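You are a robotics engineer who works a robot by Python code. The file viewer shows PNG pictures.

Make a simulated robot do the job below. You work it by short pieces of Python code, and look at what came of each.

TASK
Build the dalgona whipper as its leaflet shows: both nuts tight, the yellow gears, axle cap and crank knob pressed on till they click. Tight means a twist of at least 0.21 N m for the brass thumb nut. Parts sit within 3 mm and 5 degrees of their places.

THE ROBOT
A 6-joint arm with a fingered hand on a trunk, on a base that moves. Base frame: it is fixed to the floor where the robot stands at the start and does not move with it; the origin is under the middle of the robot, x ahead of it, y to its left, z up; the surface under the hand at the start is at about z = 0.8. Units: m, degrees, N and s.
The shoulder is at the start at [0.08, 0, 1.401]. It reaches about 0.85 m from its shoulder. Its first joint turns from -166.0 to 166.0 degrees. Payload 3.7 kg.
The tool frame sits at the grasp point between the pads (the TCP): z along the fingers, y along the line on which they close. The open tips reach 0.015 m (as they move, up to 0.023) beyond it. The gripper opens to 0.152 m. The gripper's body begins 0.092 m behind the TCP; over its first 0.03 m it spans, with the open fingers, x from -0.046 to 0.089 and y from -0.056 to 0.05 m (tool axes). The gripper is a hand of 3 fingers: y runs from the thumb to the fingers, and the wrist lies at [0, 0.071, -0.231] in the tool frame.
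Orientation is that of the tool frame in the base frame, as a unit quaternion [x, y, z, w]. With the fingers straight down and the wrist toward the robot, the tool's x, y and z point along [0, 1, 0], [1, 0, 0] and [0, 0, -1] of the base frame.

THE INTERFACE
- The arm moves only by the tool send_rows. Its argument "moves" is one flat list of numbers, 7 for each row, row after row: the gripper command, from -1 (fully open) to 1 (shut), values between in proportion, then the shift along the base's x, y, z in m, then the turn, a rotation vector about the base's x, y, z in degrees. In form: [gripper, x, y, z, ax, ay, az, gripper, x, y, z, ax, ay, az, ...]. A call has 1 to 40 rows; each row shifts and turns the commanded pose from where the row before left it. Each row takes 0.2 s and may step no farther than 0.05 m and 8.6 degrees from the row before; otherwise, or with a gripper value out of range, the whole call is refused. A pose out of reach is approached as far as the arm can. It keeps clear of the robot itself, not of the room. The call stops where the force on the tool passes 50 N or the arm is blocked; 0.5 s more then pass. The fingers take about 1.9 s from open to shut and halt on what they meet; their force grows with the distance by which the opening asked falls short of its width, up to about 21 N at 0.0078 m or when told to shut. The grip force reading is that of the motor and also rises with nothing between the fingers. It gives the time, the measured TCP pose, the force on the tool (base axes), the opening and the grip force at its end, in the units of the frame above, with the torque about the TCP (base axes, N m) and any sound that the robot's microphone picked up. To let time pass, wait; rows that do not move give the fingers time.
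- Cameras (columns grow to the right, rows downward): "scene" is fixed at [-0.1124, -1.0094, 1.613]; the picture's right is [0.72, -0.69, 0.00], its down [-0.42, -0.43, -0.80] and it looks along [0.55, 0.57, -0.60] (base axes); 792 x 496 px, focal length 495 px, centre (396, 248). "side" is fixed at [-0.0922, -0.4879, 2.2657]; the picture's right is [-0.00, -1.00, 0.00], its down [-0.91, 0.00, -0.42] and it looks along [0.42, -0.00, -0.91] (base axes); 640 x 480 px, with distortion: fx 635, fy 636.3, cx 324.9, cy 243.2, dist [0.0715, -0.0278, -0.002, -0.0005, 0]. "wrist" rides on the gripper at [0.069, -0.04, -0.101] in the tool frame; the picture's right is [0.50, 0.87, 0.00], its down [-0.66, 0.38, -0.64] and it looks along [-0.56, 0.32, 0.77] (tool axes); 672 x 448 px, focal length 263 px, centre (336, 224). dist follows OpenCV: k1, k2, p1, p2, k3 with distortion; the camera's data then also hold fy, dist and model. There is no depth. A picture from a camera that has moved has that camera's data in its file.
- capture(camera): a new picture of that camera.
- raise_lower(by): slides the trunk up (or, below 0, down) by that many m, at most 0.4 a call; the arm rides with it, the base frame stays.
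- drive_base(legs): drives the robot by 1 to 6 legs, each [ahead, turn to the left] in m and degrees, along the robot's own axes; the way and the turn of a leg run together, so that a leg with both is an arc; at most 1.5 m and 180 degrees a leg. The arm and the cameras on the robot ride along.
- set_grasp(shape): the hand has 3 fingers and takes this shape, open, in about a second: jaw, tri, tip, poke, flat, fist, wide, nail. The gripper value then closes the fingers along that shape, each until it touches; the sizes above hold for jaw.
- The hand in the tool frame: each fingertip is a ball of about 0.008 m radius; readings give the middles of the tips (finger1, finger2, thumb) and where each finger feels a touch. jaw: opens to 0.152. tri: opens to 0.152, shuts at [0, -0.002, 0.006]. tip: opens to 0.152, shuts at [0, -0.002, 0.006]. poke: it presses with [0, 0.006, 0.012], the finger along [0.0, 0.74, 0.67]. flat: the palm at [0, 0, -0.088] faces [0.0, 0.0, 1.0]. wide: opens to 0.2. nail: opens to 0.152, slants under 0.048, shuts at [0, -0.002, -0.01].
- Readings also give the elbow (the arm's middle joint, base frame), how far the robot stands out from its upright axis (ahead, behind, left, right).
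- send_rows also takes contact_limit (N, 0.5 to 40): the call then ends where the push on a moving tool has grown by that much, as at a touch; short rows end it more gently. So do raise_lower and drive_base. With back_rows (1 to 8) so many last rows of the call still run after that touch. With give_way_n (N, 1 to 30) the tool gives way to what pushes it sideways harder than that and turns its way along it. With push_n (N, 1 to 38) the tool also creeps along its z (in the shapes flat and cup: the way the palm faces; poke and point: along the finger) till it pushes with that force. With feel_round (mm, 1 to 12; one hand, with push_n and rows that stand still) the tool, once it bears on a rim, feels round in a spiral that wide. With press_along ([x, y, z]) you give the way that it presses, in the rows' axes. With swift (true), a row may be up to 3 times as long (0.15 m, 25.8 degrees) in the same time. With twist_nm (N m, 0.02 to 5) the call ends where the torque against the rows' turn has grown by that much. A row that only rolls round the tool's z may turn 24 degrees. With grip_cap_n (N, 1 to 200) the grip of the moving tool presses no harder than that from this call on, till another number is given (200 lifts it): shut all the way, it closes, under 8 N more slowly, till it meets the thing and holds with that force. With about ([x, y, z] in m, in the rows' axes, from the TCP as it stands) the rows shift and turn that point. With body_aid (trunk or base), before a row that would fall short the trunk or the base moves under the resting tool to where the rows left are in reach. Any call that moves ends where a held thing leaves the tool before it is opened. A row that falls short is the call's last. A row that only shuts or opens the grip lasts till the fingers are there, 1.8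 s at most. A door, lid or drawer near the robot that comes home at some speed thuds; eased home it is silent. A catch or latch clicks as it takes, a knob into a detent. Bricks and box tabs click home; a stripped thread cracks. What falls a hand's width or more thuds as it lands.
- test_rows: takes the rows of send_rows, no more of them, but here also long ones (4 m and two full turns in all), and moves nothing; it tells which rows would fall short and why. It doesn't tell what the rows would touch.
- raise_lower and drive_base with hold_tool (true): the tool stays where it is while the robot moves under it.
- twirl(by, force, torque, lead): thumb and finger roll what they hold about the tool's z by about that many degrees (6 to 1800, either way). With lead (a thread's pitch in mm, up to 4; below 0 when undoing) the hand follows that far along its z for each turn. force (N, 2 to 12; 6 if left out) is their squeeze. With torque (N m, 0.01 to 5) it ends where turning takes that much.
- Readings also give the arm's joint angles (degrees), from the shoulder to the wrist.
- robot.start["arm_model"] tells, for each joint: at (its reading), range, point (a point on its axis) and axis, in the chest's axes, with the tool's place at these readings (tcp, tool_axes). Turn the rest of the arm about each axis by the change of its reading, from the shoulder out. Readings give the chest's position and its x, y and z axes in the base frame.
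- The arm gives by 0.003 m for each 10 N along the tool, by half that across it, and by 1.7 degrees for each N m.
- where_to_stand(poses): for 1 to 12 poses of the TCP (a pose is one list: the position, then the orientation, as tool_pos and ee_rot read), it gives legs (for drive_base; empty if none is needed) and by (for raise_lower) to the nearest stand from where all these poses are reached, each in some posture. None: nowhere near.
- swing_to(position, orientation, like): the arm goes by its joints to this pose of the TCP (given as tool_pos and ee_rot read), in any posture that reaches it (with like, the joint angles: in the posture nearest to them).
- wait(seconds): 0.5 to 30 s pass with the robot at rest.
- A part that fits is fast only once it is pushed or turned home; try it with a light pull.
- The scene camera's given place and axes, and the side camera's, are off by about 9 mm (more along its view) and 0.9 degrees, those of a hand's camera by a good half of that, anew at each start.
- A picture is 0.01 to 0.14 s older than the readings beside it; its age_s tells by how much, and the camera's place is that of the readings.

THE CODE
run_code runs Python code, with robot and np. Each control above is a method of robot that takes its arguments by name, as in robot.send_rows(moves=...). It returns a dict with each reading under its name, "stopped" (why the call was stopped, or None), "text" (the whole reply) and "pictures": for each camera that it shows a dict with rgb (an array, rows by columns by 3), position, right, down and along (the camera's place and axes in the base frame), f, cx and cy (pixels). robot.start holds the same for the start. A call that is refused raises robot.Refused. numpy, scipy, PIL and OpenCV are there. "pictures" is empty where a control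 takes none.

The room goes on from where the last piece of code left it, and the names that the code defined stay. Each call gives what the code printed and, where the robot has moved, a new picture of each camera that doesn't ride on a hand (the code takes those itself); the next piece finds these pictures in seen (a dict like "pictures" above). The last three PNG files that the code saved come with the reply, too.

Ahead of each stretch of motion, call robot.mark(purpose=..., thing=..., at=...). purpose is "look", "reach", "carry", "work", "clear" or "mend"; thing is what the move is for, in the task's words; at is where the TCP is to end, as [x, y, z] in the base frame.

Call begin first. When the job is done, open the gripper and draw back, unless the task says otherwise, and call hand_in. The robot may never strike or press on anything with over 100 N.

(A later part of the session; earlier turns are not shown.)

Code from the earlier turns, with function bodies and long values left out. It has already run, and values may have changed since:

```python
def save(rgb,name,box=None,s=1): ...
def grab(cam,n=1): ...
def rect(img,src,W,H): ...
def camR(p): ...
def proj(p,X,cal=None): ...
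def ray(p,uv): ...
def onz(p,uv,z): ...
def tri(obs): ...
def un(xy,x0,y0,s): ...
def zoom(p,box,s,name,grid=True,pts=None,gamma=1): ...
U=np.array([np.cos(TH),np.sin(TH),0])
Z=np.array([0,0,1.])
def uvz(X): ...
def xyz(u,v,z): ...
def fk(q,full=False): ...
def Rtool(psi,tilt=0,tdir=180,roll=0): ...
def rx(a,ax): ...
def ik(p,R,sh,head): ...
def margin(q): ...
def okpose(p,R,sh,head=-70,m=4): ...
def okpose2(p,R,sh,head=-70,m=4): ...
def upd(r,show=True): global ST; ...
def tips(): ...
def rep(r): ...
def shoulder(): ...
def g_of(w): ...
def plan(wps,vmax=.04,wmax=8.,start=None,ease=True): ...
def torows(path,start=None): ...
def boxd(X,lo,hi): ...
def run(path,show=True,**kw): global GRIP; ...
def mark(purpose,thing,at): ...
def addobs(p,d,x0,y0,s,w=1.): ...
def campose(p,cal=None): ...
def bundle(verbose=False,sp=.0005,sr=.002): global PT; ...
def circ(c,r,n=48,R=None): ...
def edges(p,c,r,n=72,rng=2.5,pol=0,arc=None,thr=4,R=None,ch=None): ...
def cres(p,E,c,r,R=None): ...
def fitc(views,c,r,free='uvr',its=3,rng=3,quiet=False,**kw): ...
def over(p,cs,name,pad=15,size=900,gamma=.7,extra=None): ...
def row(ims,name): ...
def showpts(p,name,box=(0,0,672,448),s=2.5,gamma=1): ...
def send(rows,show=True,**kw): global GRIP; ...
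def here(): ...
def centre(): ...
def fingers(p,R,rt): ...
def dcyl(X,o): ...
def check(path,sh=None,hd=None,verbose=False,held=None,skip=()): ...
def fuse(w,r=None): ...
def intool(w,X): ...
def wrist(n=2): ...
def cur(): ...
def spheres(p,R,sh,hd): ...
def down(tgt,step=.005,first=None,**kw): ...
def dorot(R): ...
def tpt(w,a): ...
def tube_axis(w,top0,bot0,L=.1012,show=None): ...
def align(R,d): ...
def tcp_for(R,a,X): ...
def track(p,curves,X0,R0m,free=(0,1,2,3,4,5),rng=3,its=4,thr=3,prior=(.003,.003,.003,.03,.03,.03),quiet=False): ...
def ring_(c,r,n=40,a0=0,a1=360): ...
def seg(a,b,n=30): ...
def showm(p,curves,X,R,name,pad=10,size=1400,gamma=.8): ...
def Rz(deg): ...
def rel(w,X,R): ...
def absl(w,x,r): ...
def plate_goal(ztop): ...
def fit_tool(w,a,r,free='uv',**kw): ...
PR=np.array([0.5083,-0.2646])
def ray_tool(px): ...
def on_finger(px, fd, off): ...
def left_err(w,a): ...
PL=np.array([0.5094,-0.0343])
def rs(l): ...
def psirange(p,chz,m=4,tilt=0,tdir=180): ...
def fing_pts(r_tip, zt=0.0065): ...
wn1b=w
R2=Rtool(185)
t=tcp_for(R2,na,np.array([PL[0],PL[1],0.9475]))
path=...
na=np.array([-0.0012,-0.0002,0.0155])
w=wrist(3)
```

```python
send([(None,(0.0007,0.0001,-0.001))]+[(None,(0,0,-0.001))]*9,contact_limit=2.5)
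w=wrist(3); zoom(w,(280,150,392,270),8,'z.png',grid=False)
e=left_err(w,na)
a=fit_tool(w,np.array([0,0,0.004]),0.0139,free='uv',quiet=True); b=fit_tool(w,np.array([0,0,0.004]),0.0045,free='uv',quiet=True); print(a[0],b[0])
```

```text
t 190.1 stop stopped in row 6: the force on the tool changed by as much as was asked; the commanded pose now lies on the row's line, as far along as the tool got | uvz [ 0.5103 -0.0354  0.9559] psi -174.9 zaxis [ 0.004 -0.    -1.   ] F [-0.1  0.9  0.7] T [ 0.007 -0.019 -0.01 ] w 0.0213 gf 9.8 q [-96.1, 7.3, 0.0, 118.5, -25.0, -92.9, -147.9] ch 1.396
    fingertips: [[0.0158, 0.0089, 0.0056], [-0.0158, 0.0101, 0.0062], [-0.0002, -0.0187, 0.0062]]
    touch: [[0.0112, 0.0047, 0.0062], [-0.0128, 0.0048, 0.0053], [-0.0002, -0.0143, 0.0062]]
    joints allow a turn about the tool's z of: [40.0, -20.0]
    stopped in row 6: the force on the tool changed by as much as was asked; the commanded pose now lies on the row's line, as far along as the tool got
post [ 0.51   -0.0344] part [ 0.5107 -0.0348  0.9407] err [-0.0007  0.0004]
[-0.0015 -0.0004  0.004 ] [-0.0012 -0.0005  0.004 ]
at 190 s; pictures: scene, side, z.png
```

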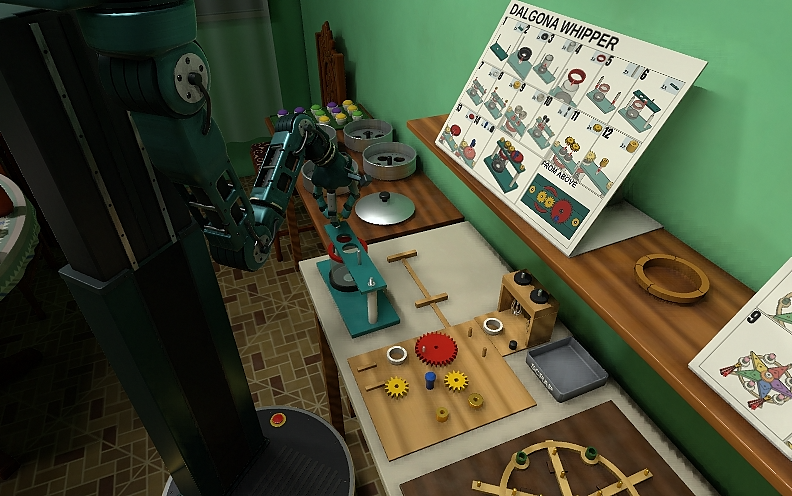

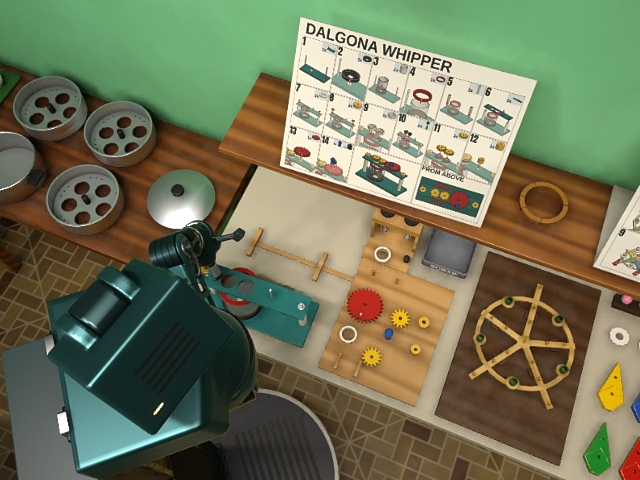

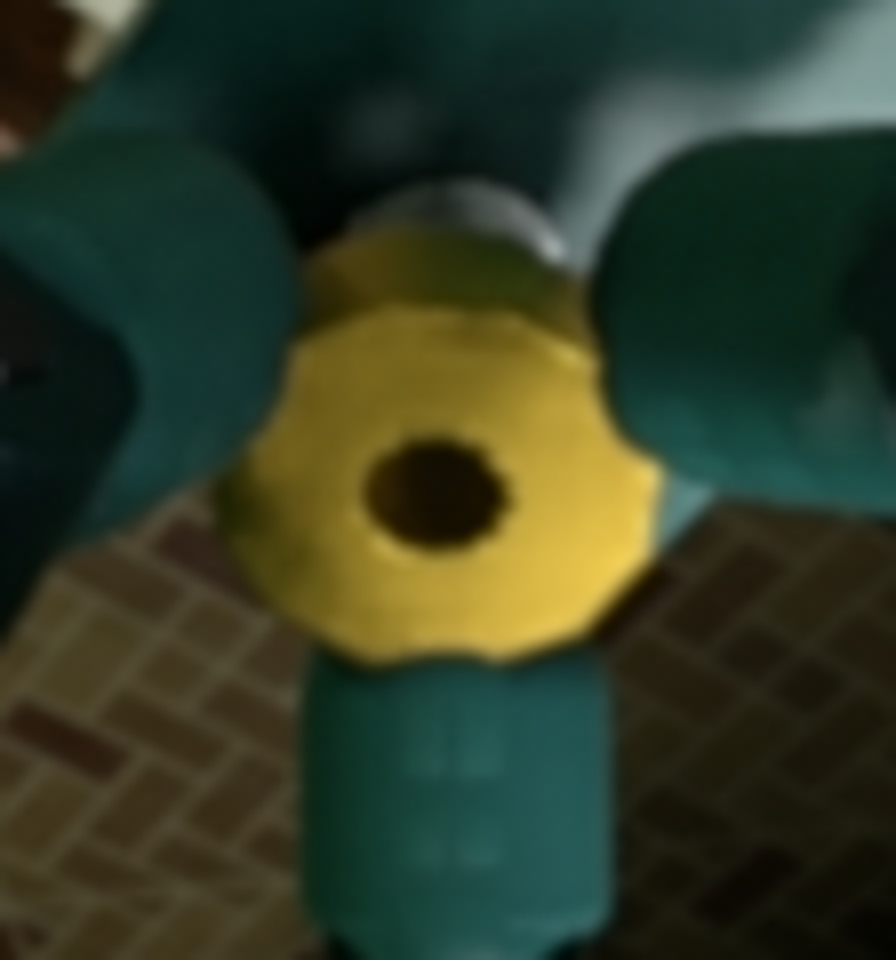

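```python
mark('work','brass thumb nut on left post',(PL[0],PL[1],0.942))
send([(None,(-0.0007,0.0003,0))]+[(None,(0,0,0))]*5,push_n=3)
w=wrist(3); zoom(w,(280,150,392,270),8,'z.png',grid=False)
e=left_err(w,na)
a=fit_tool(w,np.array([0,0,0.004]),0.0139,free='uv',quiet=True); b=fit_tool(w,np.array([0,0,0.004]),0.0045,free='uv',quiet=True); print(a[0],b[0])
```

```text
t 191.8 stop None | uvz [ 0.5088 -0.0354  0.9559] psi -174.8 zaxis [ 0.002  0.003 -1.   ] F [ 1.3 -0.7  1.4] T [ 0.015  0.016 -0.01 ] w 0.0226 gf 9.8 q [-96.2, 7.1, 0.0, 118.5, -25.1, -92.8, -147.7] ch 1.396
    mean force: [1.07, -0.15, 2.13]
    fingertips: [[0.0158, 0.0089, 0.0056], [-0.0161, 0.0089, 0.0047], [-0.0002, -0.0187, 0.0062]]
    touch: [[0.0125, 0.0045, 0.0059], [-0.013, 0.0048, 0.0061], [-0.0006, -0.0144, 0.0059]]
    joints allow a turn about the tool's z of: [40.0, -20.0]
post [ 0.5093 -0.0338] part [ 0.5093 -0.0343  0.9399] err [0.     0.0006]
[-0.0015 -0.0004  0.004 ] [-0.0014 -0.0004  0.004 ]
at 192 s; pictures: scene, side, z.png
```

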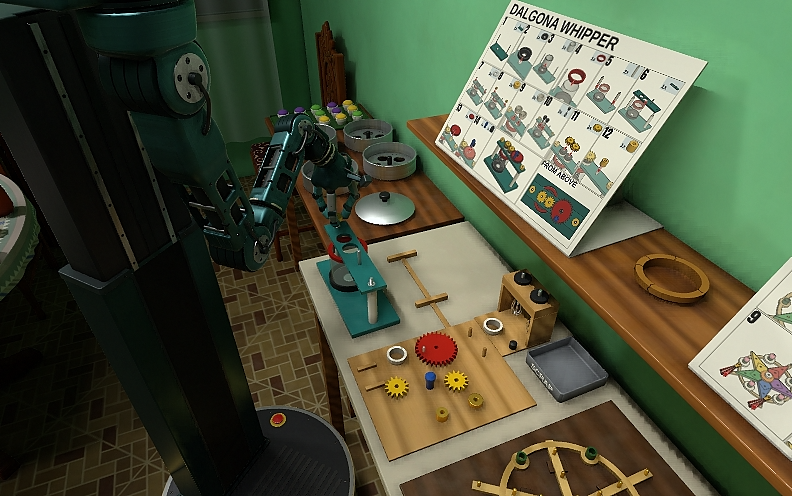

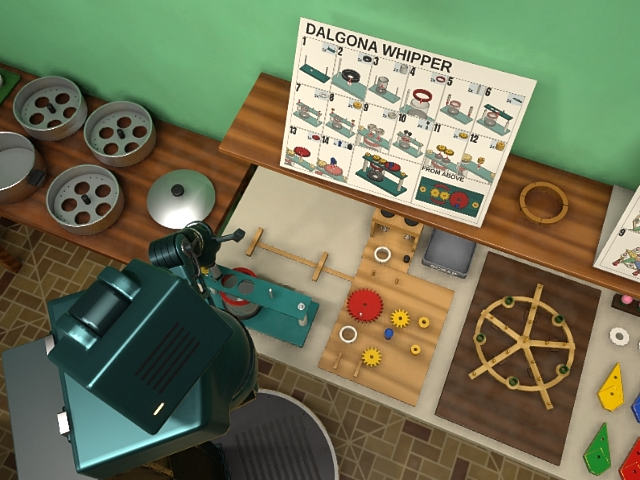

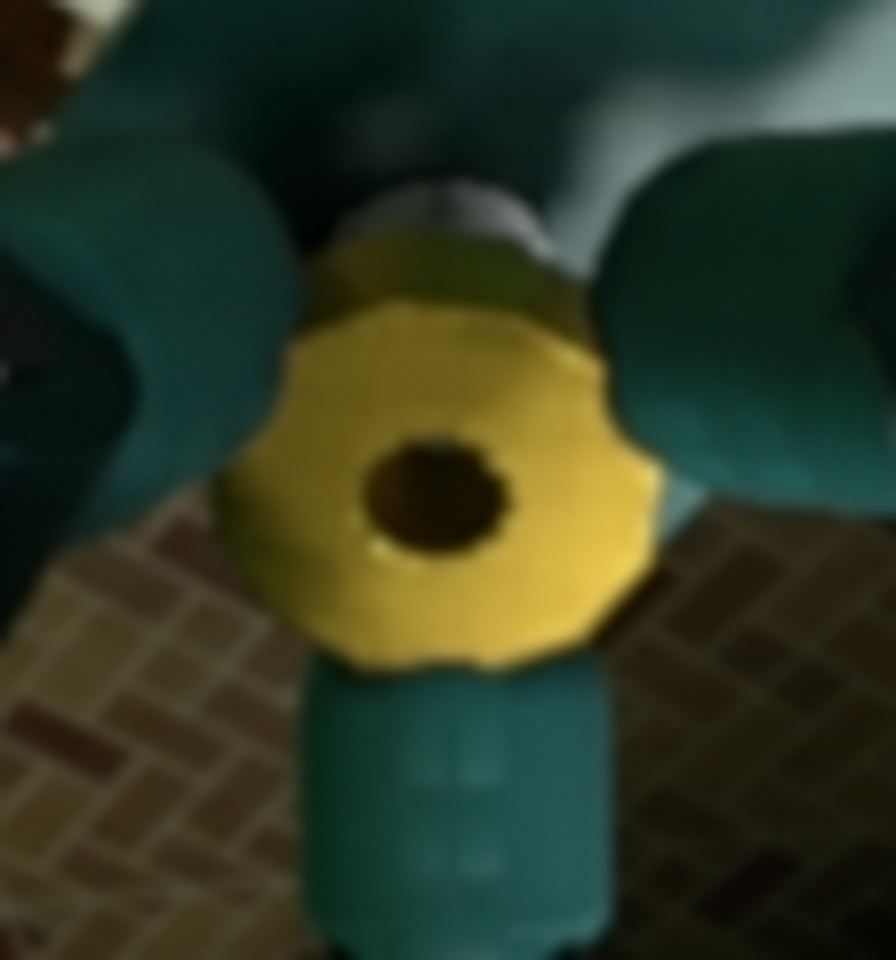

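```python
def nut_model(Rv=0.01395,h=0.0105,rh=0.0045,a0=None):
    V=[np.array([Rv*np.cos(np.radians(15+30*k)),Rv*np.sin(np.radians(15+30*k)),0]) for k in range(13)]
    cs=[seg(V[k]*0.8+V[k+1]*0.2,V[k]*0.2+V[k+1]*0.8,6) for k in range(12)]
    return cs,V
cs,V=nut_model()
def nutfit(w,X0,ang,h=0.0105,edges=(0,1,11,3,9,5,7,4,8),bottom=(0,1,11),free=(0,1,3,4,5)):
    # edge k has its normal at 30*(k+1) deg; model x axis toward the camera
    ks=[(k-1)%12 for k in edges]; kb=[(k-1)%12 for k in bottom]
    C=[cs[k] for k in ks]+[cs[k]-np.array([0,0,h]) for k in kb]+[ring_((0,0,0),0.0045,24)]
    return C,track(w,C,X0,Rz(ang),free=free,rng=2,prior=(0.003,0.003,0.003,0.2,0.2,0.2))
print(Rz(90))
for nm,ww in [('tray',wn1b),('now',w)]:
    P=ww['tool'][0] if isinstance(ww['tool'],tuple) else None
    X0=xyz(*tpt(ww,np.array([-0.0013,-0.0004,0.004])))
    cam=np.array(ww['position']); ang=np.degrees(np.arctan2(cam[1]-X0[1],cam[0]-X0[0]))
    C,res=nutfit(ww,X0,ang)
    print(nm,res[0],'normal',np.round(np.degrees(uvz(res[1][:,2])[:2]),1))
    showm(ww,C,res[0],res[1],nm+'.png',size=800)
```

```text
Traceback (most recent call last):
  File "code122", line 11, in <module>
    print(Rz(90))
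          ~~^^^^
  File "code69", line 29, in Rz
    def Rz(deg): return np.array([U,V,Z]).T@rx(np.radians(deg),[0,0,1])
                        ~~~~~~~~^^^^^^^^^
ValueError: setting an array element with a sequence. The requested array has an inhomogeneous shape after 1 dimensions. The detected shape was (3,) + inhomogeneous part.
at 192 s; pictures: none, as the robot has not moved
```

```python
V=np.array([-U[1],U[0],0.0]); print(U,V,Z, here())
ncs,_=nut_model()
def nutfit(w,X0,ang,h=0.0105,edges=(0,1,11,3,9,5,7,4,8),bottom=(0,1,11),free=(0,1,3,4,5)):
    ks=[(k-1)%12 for k in edges]; kb=[(k-1)%12 for k in bottom]
    C=[ncs[k] for k in ks]+[ncs[k]-np.array([0,0,h]) for k in kb]+[ring_((0,0,0),0.0045,24)]
    return C,track(w,C,X0,Rz(ang),free=free,rng=2,prior=(0.003,0.003,0.003,0.2,0.2,0.2))
for nm,ww in [('tray',wn1b),('now',w)]:
    X0u=np.array(tpt(ww,np.array([-0.0013,-0.0004,0.004]))); X0=xyz(*X0u)
    cam=uvz(np.array(ww['position'])); ang=np.degrees(np.arctan2(cam[1]-X0u[1],cam[0]-X0u[0]))
    C,res=nutfit(ww,X0,ang)
    print(nm,uvz(res[0]),'normal',np.round(np.degrees(uvz(res[1][:,2])[:2]),1),ang)
    showm(ww,C,res[0],res[1],nm+'.png',size=800)
```

```text
[ 0.9367 -0.3502  0.    ] [0.3502 0.9367 0.    ] [0. 0. 1.] [ 0.5092 -0.0356  0.9554]
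track n [96] / 96 med 0.29 d [ -0.1  -0.7   0.   43.9 -15.5  26.6]
tray [ 0.6602 -0.4982  0.8171] normal [ 0.1 -2.7] -103.87288993033386
track n [96] / 96 med 0.31 d [ -0.    0.2   0.   51.3  45.3 -97.7]
now [ 0.5094 -0.0341  0.9514] normal [ 3.4 -2. ] -55.765279694251
at 192 s; pictures: tray.png, now.png
```

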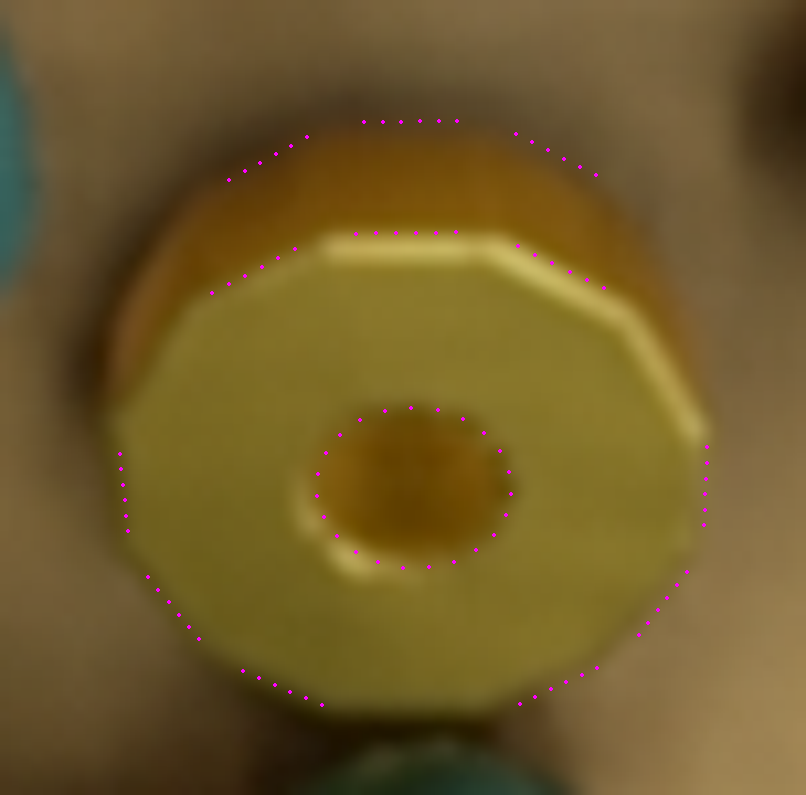

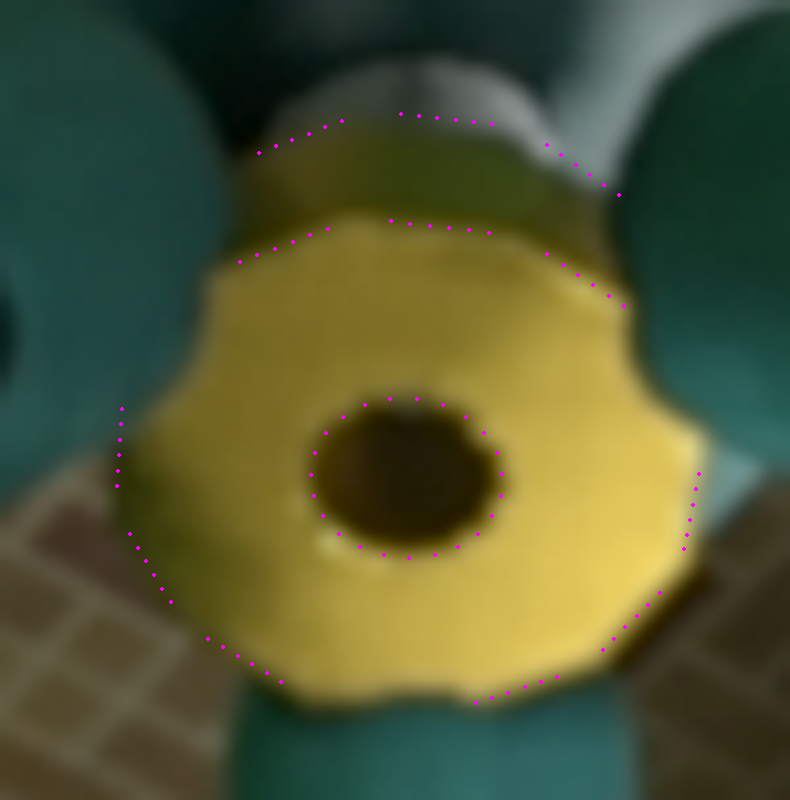

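```python
w0=w
r=robot.twirl(by=180,force=6,torque=0.12,lead=2.0)
upd(r); print(r['text'][:1200])
w=wrist(3); zoom(w,(280,150,392,270),8,'z.png',grid=False)
h1=fitc([w],(0.5096,-0.0876,0.9245),0.0187,free='uvz')
print(fitc([w],(PL[0],PL[1],0.95),0.0045,free='uv'))
```

```text
t 194.3 stop the arm has no room for the strokes | uvz [ 0.5087 -0.0355  0.9559] psi -174.8 zaxis [ 0.002  0.003 -1.   ] F [ 1.1 -0.2  2.2] T [ 0.015  0.016 -0.01 ] w 0.0226 gf 5.9 q [-96.2, 7.1, 0.0, 118.5, -25.1, -92.8, -147.7] ch 1.396
    mean force: [0.62, -0.51, 2.15]
    fingertips: [[0.0158, 0.0089, 0.0056], [-0.0168, 0.0096, 0.0051], [0.0002, -0.0202, 0.0069]]
    touch: [[0.0112, 0.0046, 0.0057], [-0.0127, 0.0047, 0.0054], [-0.0008, -0.0141, 0.006]]
    fingers rolled: 0.0
    strokes: 0
    stopped: the arm has no room for the strokes
t: 194.3
tool_pos: [0.4641, -0.2114, 0.9559]
ee_rot: [-0.607, 0.795, 0.0, 0.002]
contact_force: [0.9, -0.6, 2.2]
mean force: [0.62, -0.51, 2.15]
ft_torque: [0.02, 0.01, -0.01]
grip_width: 0.0226
grip_force: 5.9
shape: tip
fingertips: [[0.0158, 0.0089, 0.0056], [-0.0168, 0.0096, 0.0051], [0.0002, -0.0202, 0.0069]]
touch: [[0.0112, 0.0046, 0.0057], [-0.0127, 0.0047, 0.0054], [-0.0008, -0.0141, 0.006]]
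joint angles: [-96.2, 7.1, 0.0, 118.5, -25.1, -92.8, -147.7]
elbow: [0.1846, -0.2939, 1.0653]
trunk travel left (down, up): [-0.757, 0.083]
robot x, y, heading: [0.0888, -0.2521, -70.9]
stands out: [0.268, 0.268, 0.426, 0.304]
chest position: [0.0894, -0.2528, 1.3959]
chest axes: [[0.3342, -0.9425, -0.0001], [0.9425, 0.3342, 0.0], [0.0, -0.0001, 1.0]]
fingers rolled: 0.0
strokes: 0
stopped: the arm has no room for the strokes
fit [ 0.5094 -0.0878  0.9247  0.0187] n [65] med res 0.16
fit [ 0.509  -0.0331  0.95    0.0045] n [72] med res 0.11
[ 0.509  -0.0331  0.95    0.0045]
at 194 s; pictures: scene, side, z.png
```

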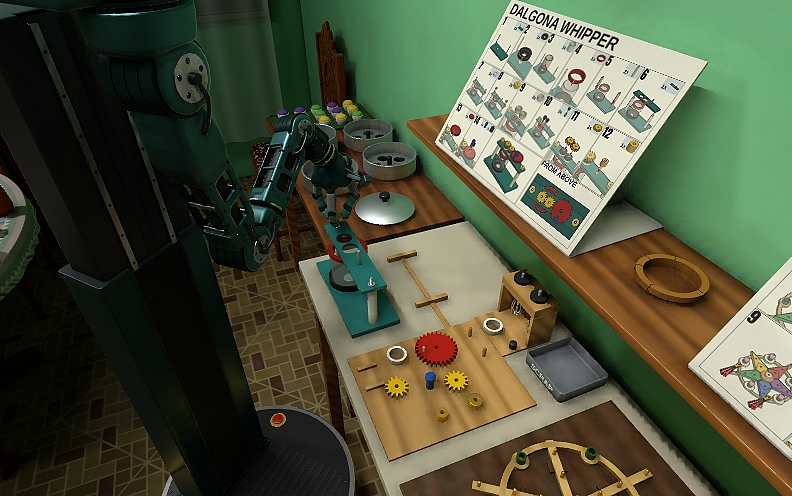

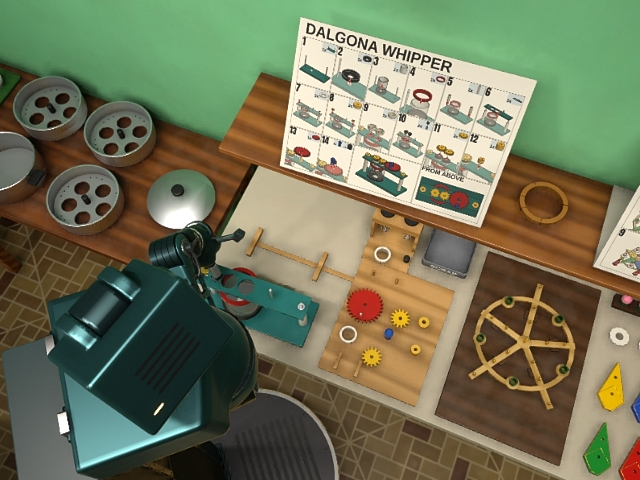

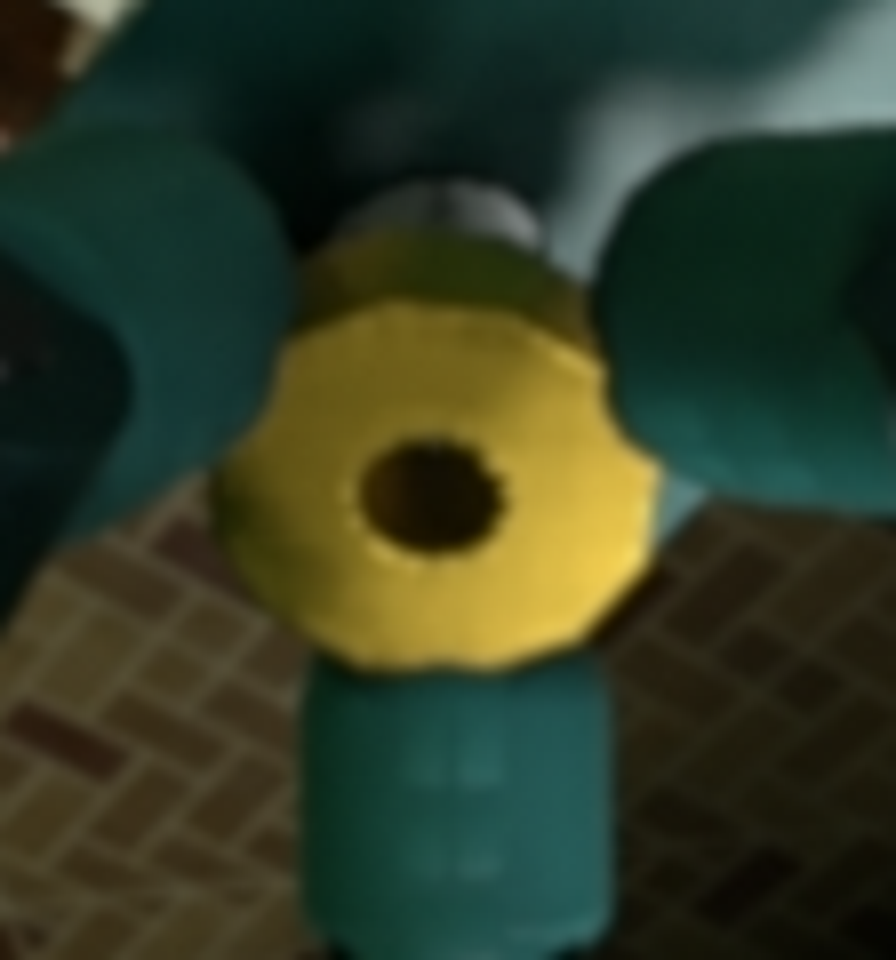

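```python
def prange(p,sh,m=2,step=5):
    l=[ps for ps in range(0,360,step) if okpose(xyz(*p),Rtool(ps),sh,-70.5,m) is not None]
    out=[];s=None
    for a in l:
        if s is None: s=e_=a
        elif a==e_+step: e_=a
        else: out.append((s,e_)); s=e_=a
    if s is not None: out.append((s,e_))
    return out
sh0=shoulder()[0].copy()
for z in (0.956,0.942):
  for nm,P in (('L',PL),('R',PR)):
    for chz in (1.396,1.478):
        s=sh0.copy(); s[2]=chz
        print(nm,z,chz,prange((P[0],P[1],z),s))
for du in (0.04,0.08,0.12,0.16,0.2):
    s=sh0-du*U; s[2]=1.478
    print(du,'L',prange((PL[0],PL[1],0.95),s),'R',prange((PR[0],PR[1],0.95),s))
```

```text
L 0.956 1.396 [(145, 205), (230, 295)]
L 0.956 1.478 [(125, 210), (230, 315)]
R 0.956 1.396 [(115, 170), (190, 245)]
R 0.956 1.478 [(95, 170), (190, 270)]
L 0.942 1.396 [(140, 205), (230, 295)]
L 0.942 1.478 [(120, 210), (230, 320)]
R 0.942 1.396 [(110, 170), (190, 250)]
R 0.942 1.478 [(90, 170), (190, 270)]
0.04 L [(110, 205), (225, 320)] R [(90, 170), (190, 275)]
0.08 L [(100, 200), (225, 325)] R [(85, 170), (190, 280)]
0.12 L [(70, 200), (220, 350)] R [(75, 170), (190, 285)]
0.16 L [(105, 200), (215, 310)] R [(60, 170), (190, 300)]
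0.2 L [(135, 195), (215, 280)] R [(60, 170), (190, 300)]
at 194 s; pictures: none, as the robot has not moved
```

```python
def about_of(a):
    return (cur()[1]@np.array(a)).tolist()
r=send([(None,(0,0,0),(0,0,-8))]*5,push_n=3,twist_nm=0.12,about=about_of([-0.0013,-0.0002,0.006]),grip_cap_n=12)
w=wrist(3); zoom(w,(280,150,392,270),8,'z.png',grid=False)
h1=fitc([w],(0.5096,-0.0876,0.9245),0.0187,free='uvz')
print(fitc([w],(PL[0],PL[1],0.95),0.0045,free='uv'))
```

```text
t 195.9 stop None | uvz [ 0.5082 -0.0341  0.9538] psi 145.5 zaxis [ 0.002  0.001 -1.   ] F [-0.5  1.2 -0.9] T [0.032 0.001 0.01 ] w 0.022 gf 11.9 q [-100.1, 13.6, 0.0, 109.2, -43.4, -111.3, -116.0] ch 1.396
    fingertips: [[0.0166, 0.0085, 0.005], [-0.0161, 0.0086, 0.0057], [-0.0007, -0.0191, 0.0058]]
    touch: [[0.0112, 0.0045, 0.0057], [-0.0131, 0.0052, 0.006], [-0.0005, -0.0132, 0.006]]
    joints allow a turn about the tool's z of: [0.0, -60.0]
fit [ 0.5091 -0.0879  0.9251  0.0187] n [69] med res 0.12
fit [ 0.5095 -0.0337  0.95    0.0045] n [72] med res 0.20
[ 0.5095 -0.0337  0.95    0.0045]
at 196 s; pictures: scene, side, z.png
```

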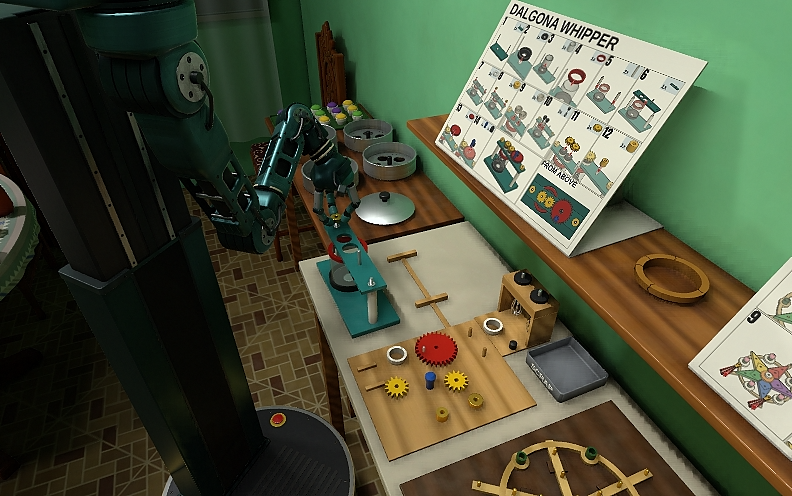

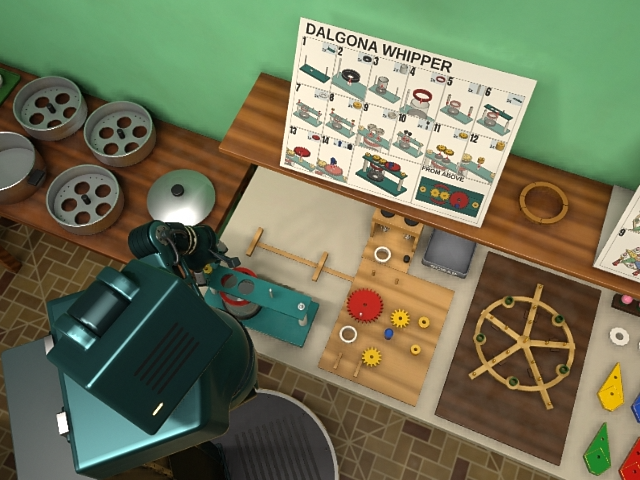

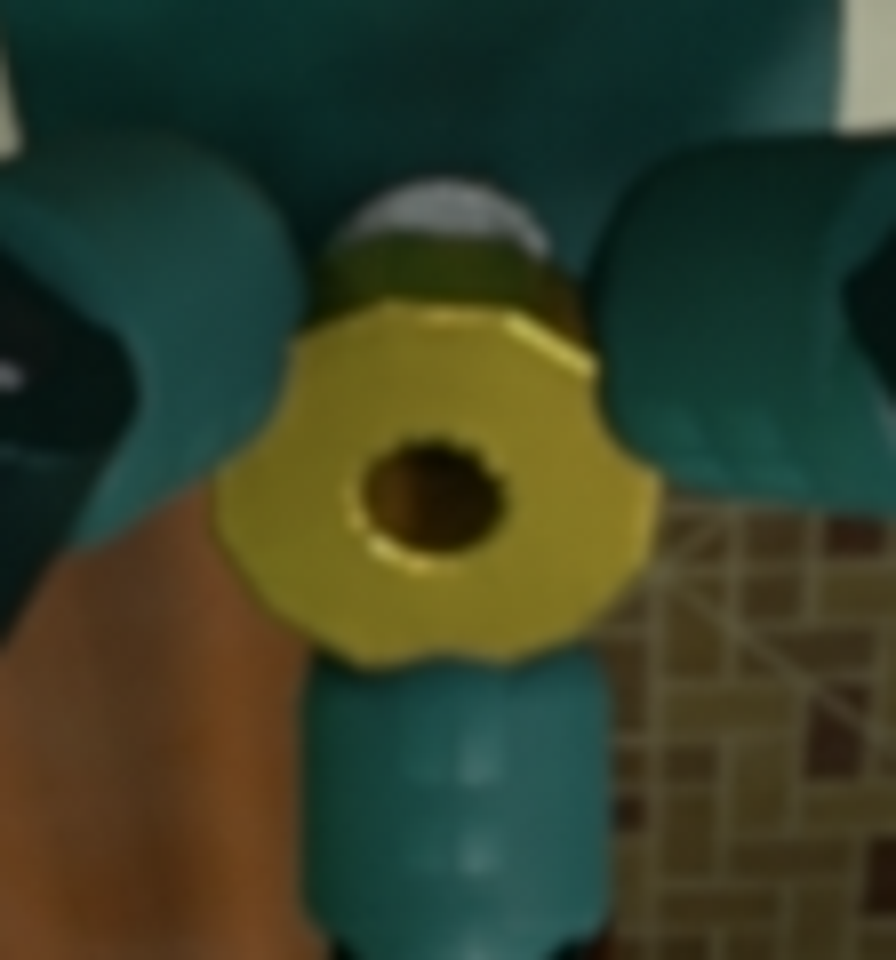

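```python
r=upd(robot.raise_lower(by=0.08,hold_tool=True))
w=wrist(3); zoom(w,(280,150,392,270),8,'z.png',grid=False)
def nutz(w,P='L',z0=0.95):
    if P=='L':
        h1=fitc([w],(0.5094,-0.0878,0.9245),0.0187,free='uvz',quiet=True); ax=np.array([h1[0],h1[1]+0.0537]); dz=h1[2]-0.9245
    c=fitc([w],(PL[0],PL[1],z0),0.0045,free='uv',quiet=True)
    cam=uvz(np.array(w['position'])); d=np.array([c[0],c[1],z0])-cam
    s=((ax-cam[:2])@d[:2])/(d[:2]@d[:2]); X=cam+s*d
    print('nut top z %.4f side off %s  tcp %s dz %.4f'%(X[2]-dz,np.round(X[:2]-ax,4),np.round(tpt(w,np.zeros(3)),4),dz)); return X[2]-dz
nutz(w0); nutz(w)
```

```text
t 197.7 stop None | uvz [ 0.5081 -0.0342  0.9533] psi 145.5 zaxis [ 0.002  0.001 -1.   ] F [-0.4  2.  -0.6] T [ 0.013 -0.006  0.02 ] w 0.022 gf 12.2 q [-100.1, 9.7, 0.0, 96.7, -40.3, -99.0, -104.6] ch 1.476
    fingertips: [[0.0152, 0.0086, 0.0058], [-0.0161, 0.0086, 0.0057], [-0.0007, -0.0191, 0.0058]]
    touch: [[0.0104, 0.0049, 0.0063], [-0.0139, 0.005, 0.006], [-0.0001, -0.0146, 0.0059]]
nut top z 0.9511 side off [0. 0.]  tcp [ 0.5092 -0.0356  0.9554] dz 0.0002
nut top z 0.9494 side off [ 0.0002 -0.    ]  tcp [ 0.508  -0.0349  0.9536] dz 0.0006
at 198 s; pictures: scene, side, z.png
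```

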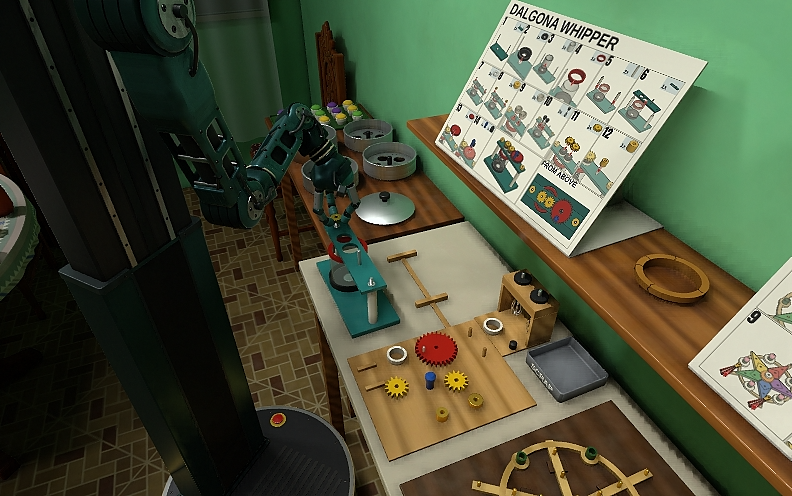

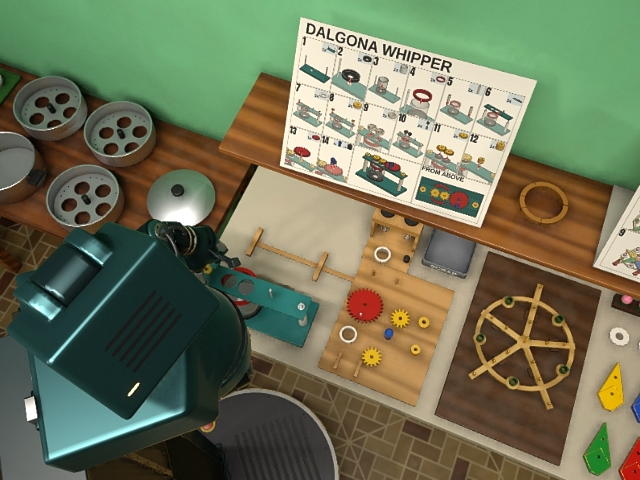

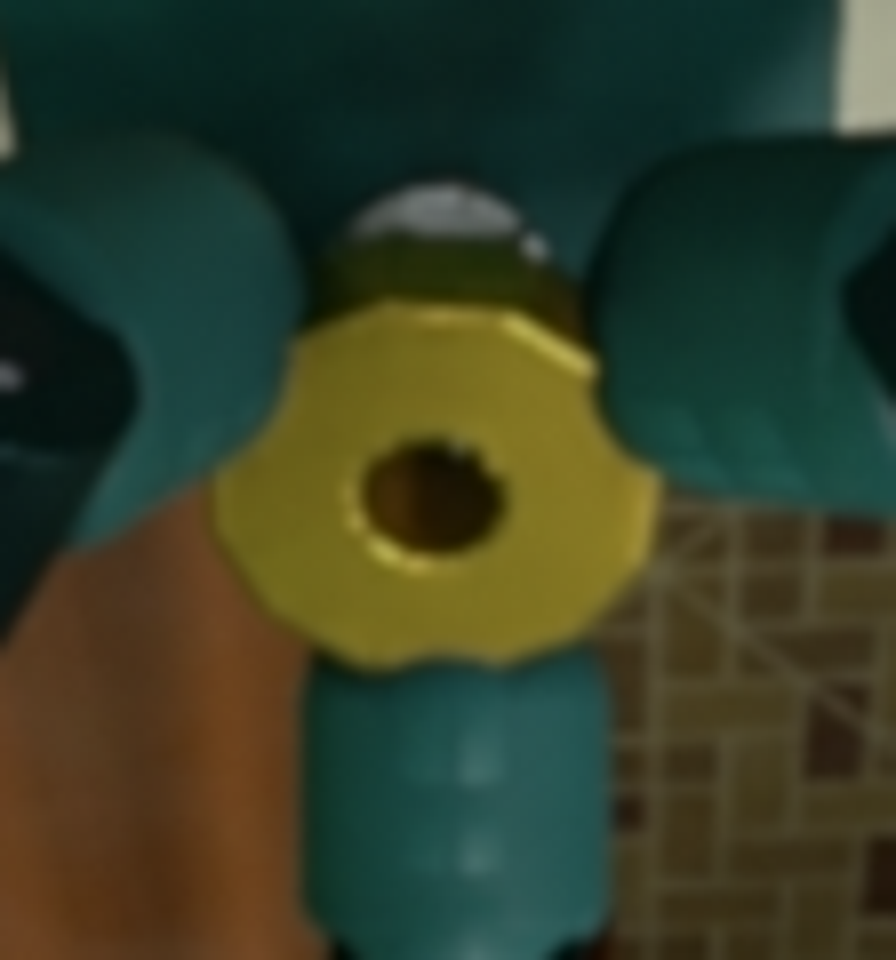

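```python
r=send([(None,(0,0.0004,0),(0,0,-4))]+[(None,(0,0,0),(0,0,-4))]*3+[(None,(0,0,0))]*3,push_n=3,twist_nm=0.12,about=about_of([-0.0013,-0.0002,0.006]))
w=wrist(3); zoom(w,(280,150,392,270),8,'z.png',grid=False)
nutz(w)
```

```text
t 199.6 stop None | uvz [ 0.5079 -0.0342  0.9464] psi 129.6 zaxis [ 0.005 -0.001 -1.   ] F [-1.2  0.7 -0.7] T [0.063 0.002 0.05 ] w 0.022 gf 12.0 q [-100.2, 12.9, 0.0, 90.6, -41.6, -106.9, -90.6] ch 1.476
    mean force: [-0.42, 0.57, -0.27]
    fingertips: [[0.0161, 0.0092, 0.0057], [-0.0157, 0.0087, 0.0047], [-0.0007, -0.0191, 0.0058]]
    touch: [[0.0114, 0.0048, 0.0062], [-0.0131, 0.0056, 0.0064], [0.0001, -0.0142, 0.0059]]
    joints allow a turn about the tool's z of: [10.0, -80.0]
nut top z 0.9501 side off [-0.0002  0.0001]  tcp [ 0.5079 -0.0339  0.9464] dz 0.0005
at 200 s; pictures: scene, side, z.png
```

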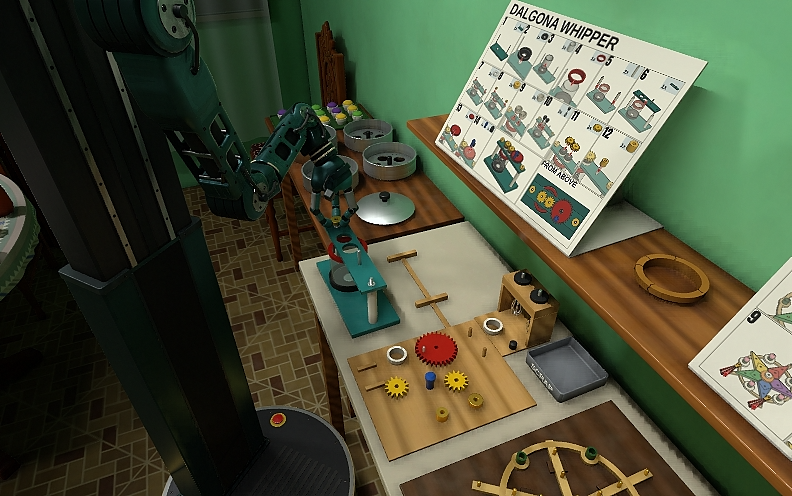

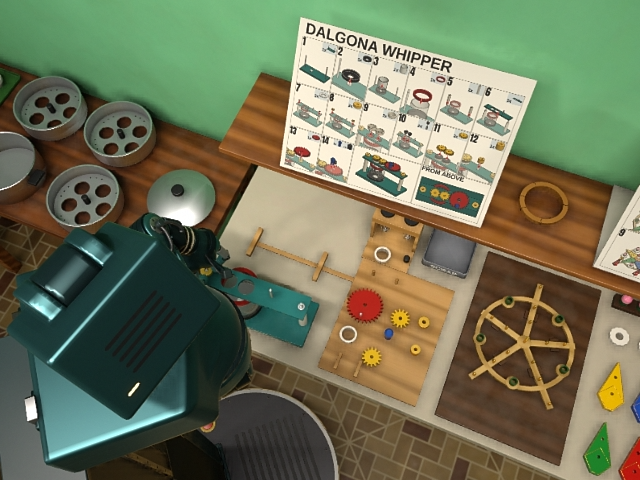

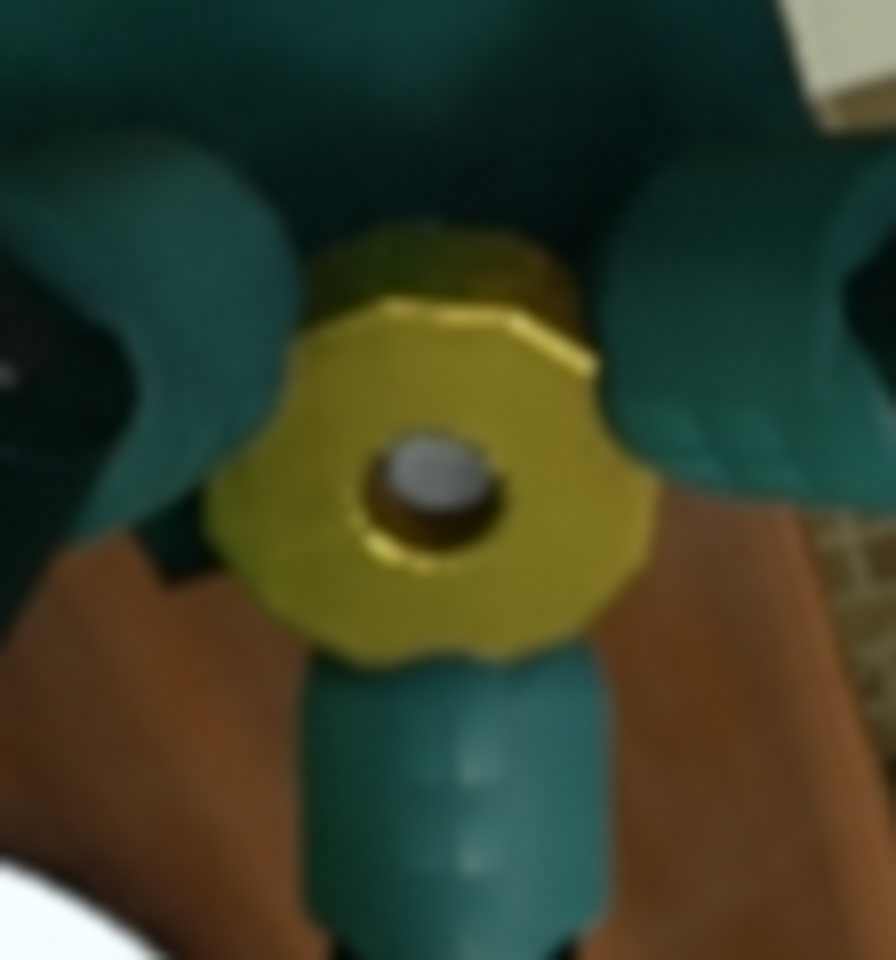

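```python
r=send([(None,(0,0,-0.001))]*7,contact_limit=2.5)
w=wrist(3); zoom(w,(280,150,392,270),8,'z.png',grid=False)
def nutz(w,P='L',z0=None):
    if z0 is None: z0=tpt(w,np.array([0,0,0.0042]))[2]
    if P=='L':
        h1=fitc([w],(0.5094,-0.0878,0.9245),0.0187,free='uvz',quiet=True); ax=np.array([h1[0],h1[1]+0.0537]); dz=h1[2]-0.9245
    else: ax=PR; dz=0
    c=fitc([w],(ax[0],ax[1],z0),0.0045,free='uv',quiet=True)
    cam=uvz(np.array(w['position'])); d=np.array([c[0],c[1],z0])-cam
    s=((ax-cam[:2])@d[:2])/(d[:2]@d[:2]); X=cam+s*d
    print('nut top z %.4f side off %s  tcp %s dz %.4f'%(X[2]-dz,np.round(X[:2]-ax,4),np.round(tpt(w,np.zeros(3)),4),dz)); return X[2]-dz
nutz(w)
```

```text
t 200.6 stop stopped in row 3: the force on the tool changed by as much as was asked; the commanded pose now lies on the row's line, as far along as the tool got | uvz [ 0.5078 -0.0333  0.9464] psi 129.6 zaxis [ 0.005 -0.001 -1.   ] F [-1.1  3.3 -1.6] T [-0.028 -0.011  0.01 ] w 0.0216 gf 12.3 q [-100.2, 12.8, 0.0, 90.6, -41.6, -106.8, -90.6] ch 1.475
    fingertips: [[0.0161, 0.0094, 0.006], [-0.0153, 0.0092, 0.0063], [-0.0007, -0.0191, 0.0058]]
    touch: [[0.0119, 0.0051, 0.0056], [-0.0125, 0.0044, 0.0065], [0.0008, -0.0142, 0.0059]]
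    joints allow a turn about the tool's z of: [10.0, -80.0]
    stopped in row 3: the force on the tool changed by as much as was asked; the commanded pose now lies on the row's line, as far along as the tool got
nut top z 0.9424 side off [-0.  0.]  tcp [ 0.5079 -0.0334  0.9462] dz 0.0011
at 201 s; pictures: scene, side, z.png
```

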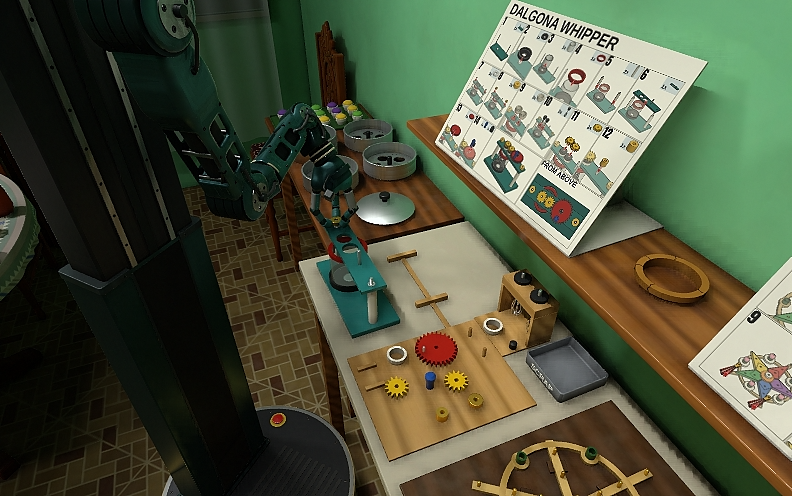

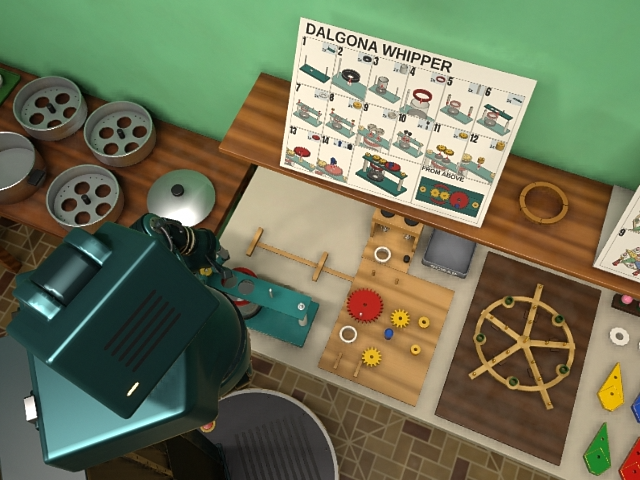

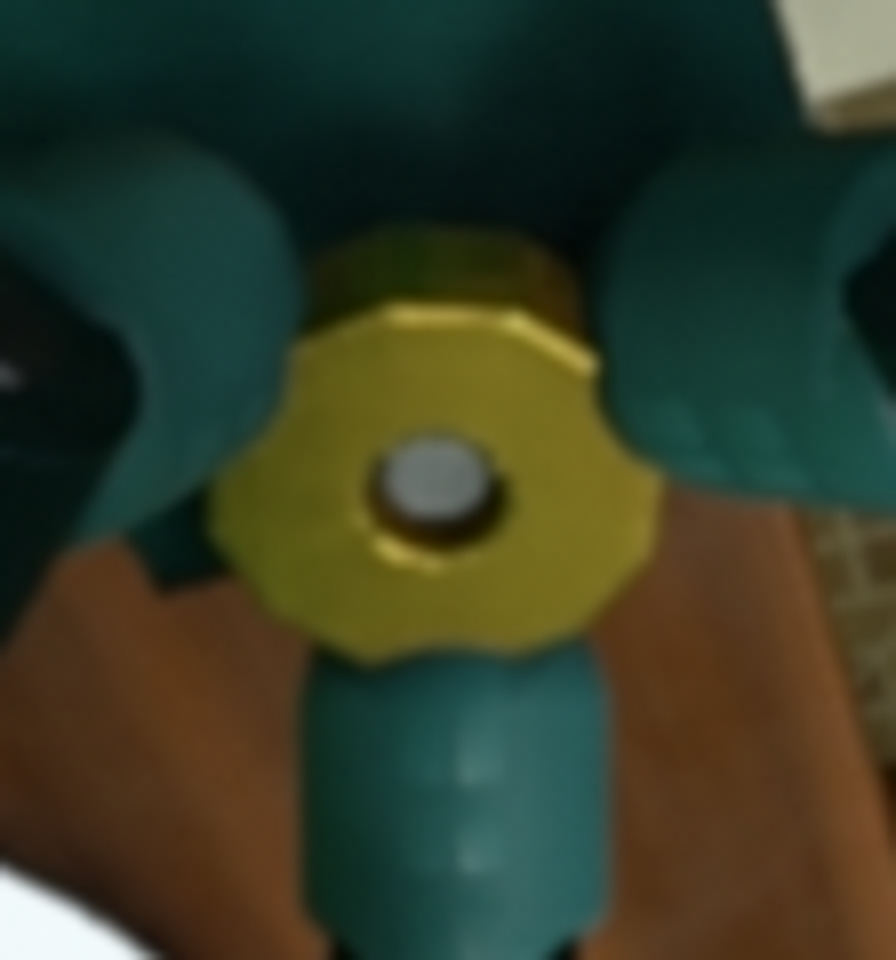

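```python
r=send([(None,(-0.0002,0.0008,0))]+[(None,(0,0,0))]*7,push_n=3)
w=wrist(3); zoom(w,(280,150,392,270),8,'z.png',grid=False)
nutz(w)
```

```text
t 202.3 stop None | uvz [ 0.508  -0.0331  0.9459] psi 129.6 zaxis [ 0.005 -0.001 -1.   ] F [-2.1  0.8  2.8] T [-0.06  -0.012  0.01 ] w 0.0216 gf 12.3 q [-100.2, 12.9, 0.0, 90.2, -41.6, -106.6, -90.4] ch 1.474
    mean force: [-1.71, 1.92, 3.3]
    fingertips: [[0.0161, 0.0094, 0.006], [-0.0157, 0.0086, 0.0051], [-0.0007, -0.0191, 0.0058]]
    touch: [[0.0122, 0.0053, 0.0054], [-0.0141, 0.0053, 0.0047], [0.0001, -0.0127, 0.006]]
    joints allow a turn about the tool's z of: [10.0, -80.0]
nut top z 0.9415 side off [ 0.0014 -0.0006]  tcp [ 0.5076 -0.033   0.9453] dz 0.0008
at 202 s; pictures: scene, side, z.png
```

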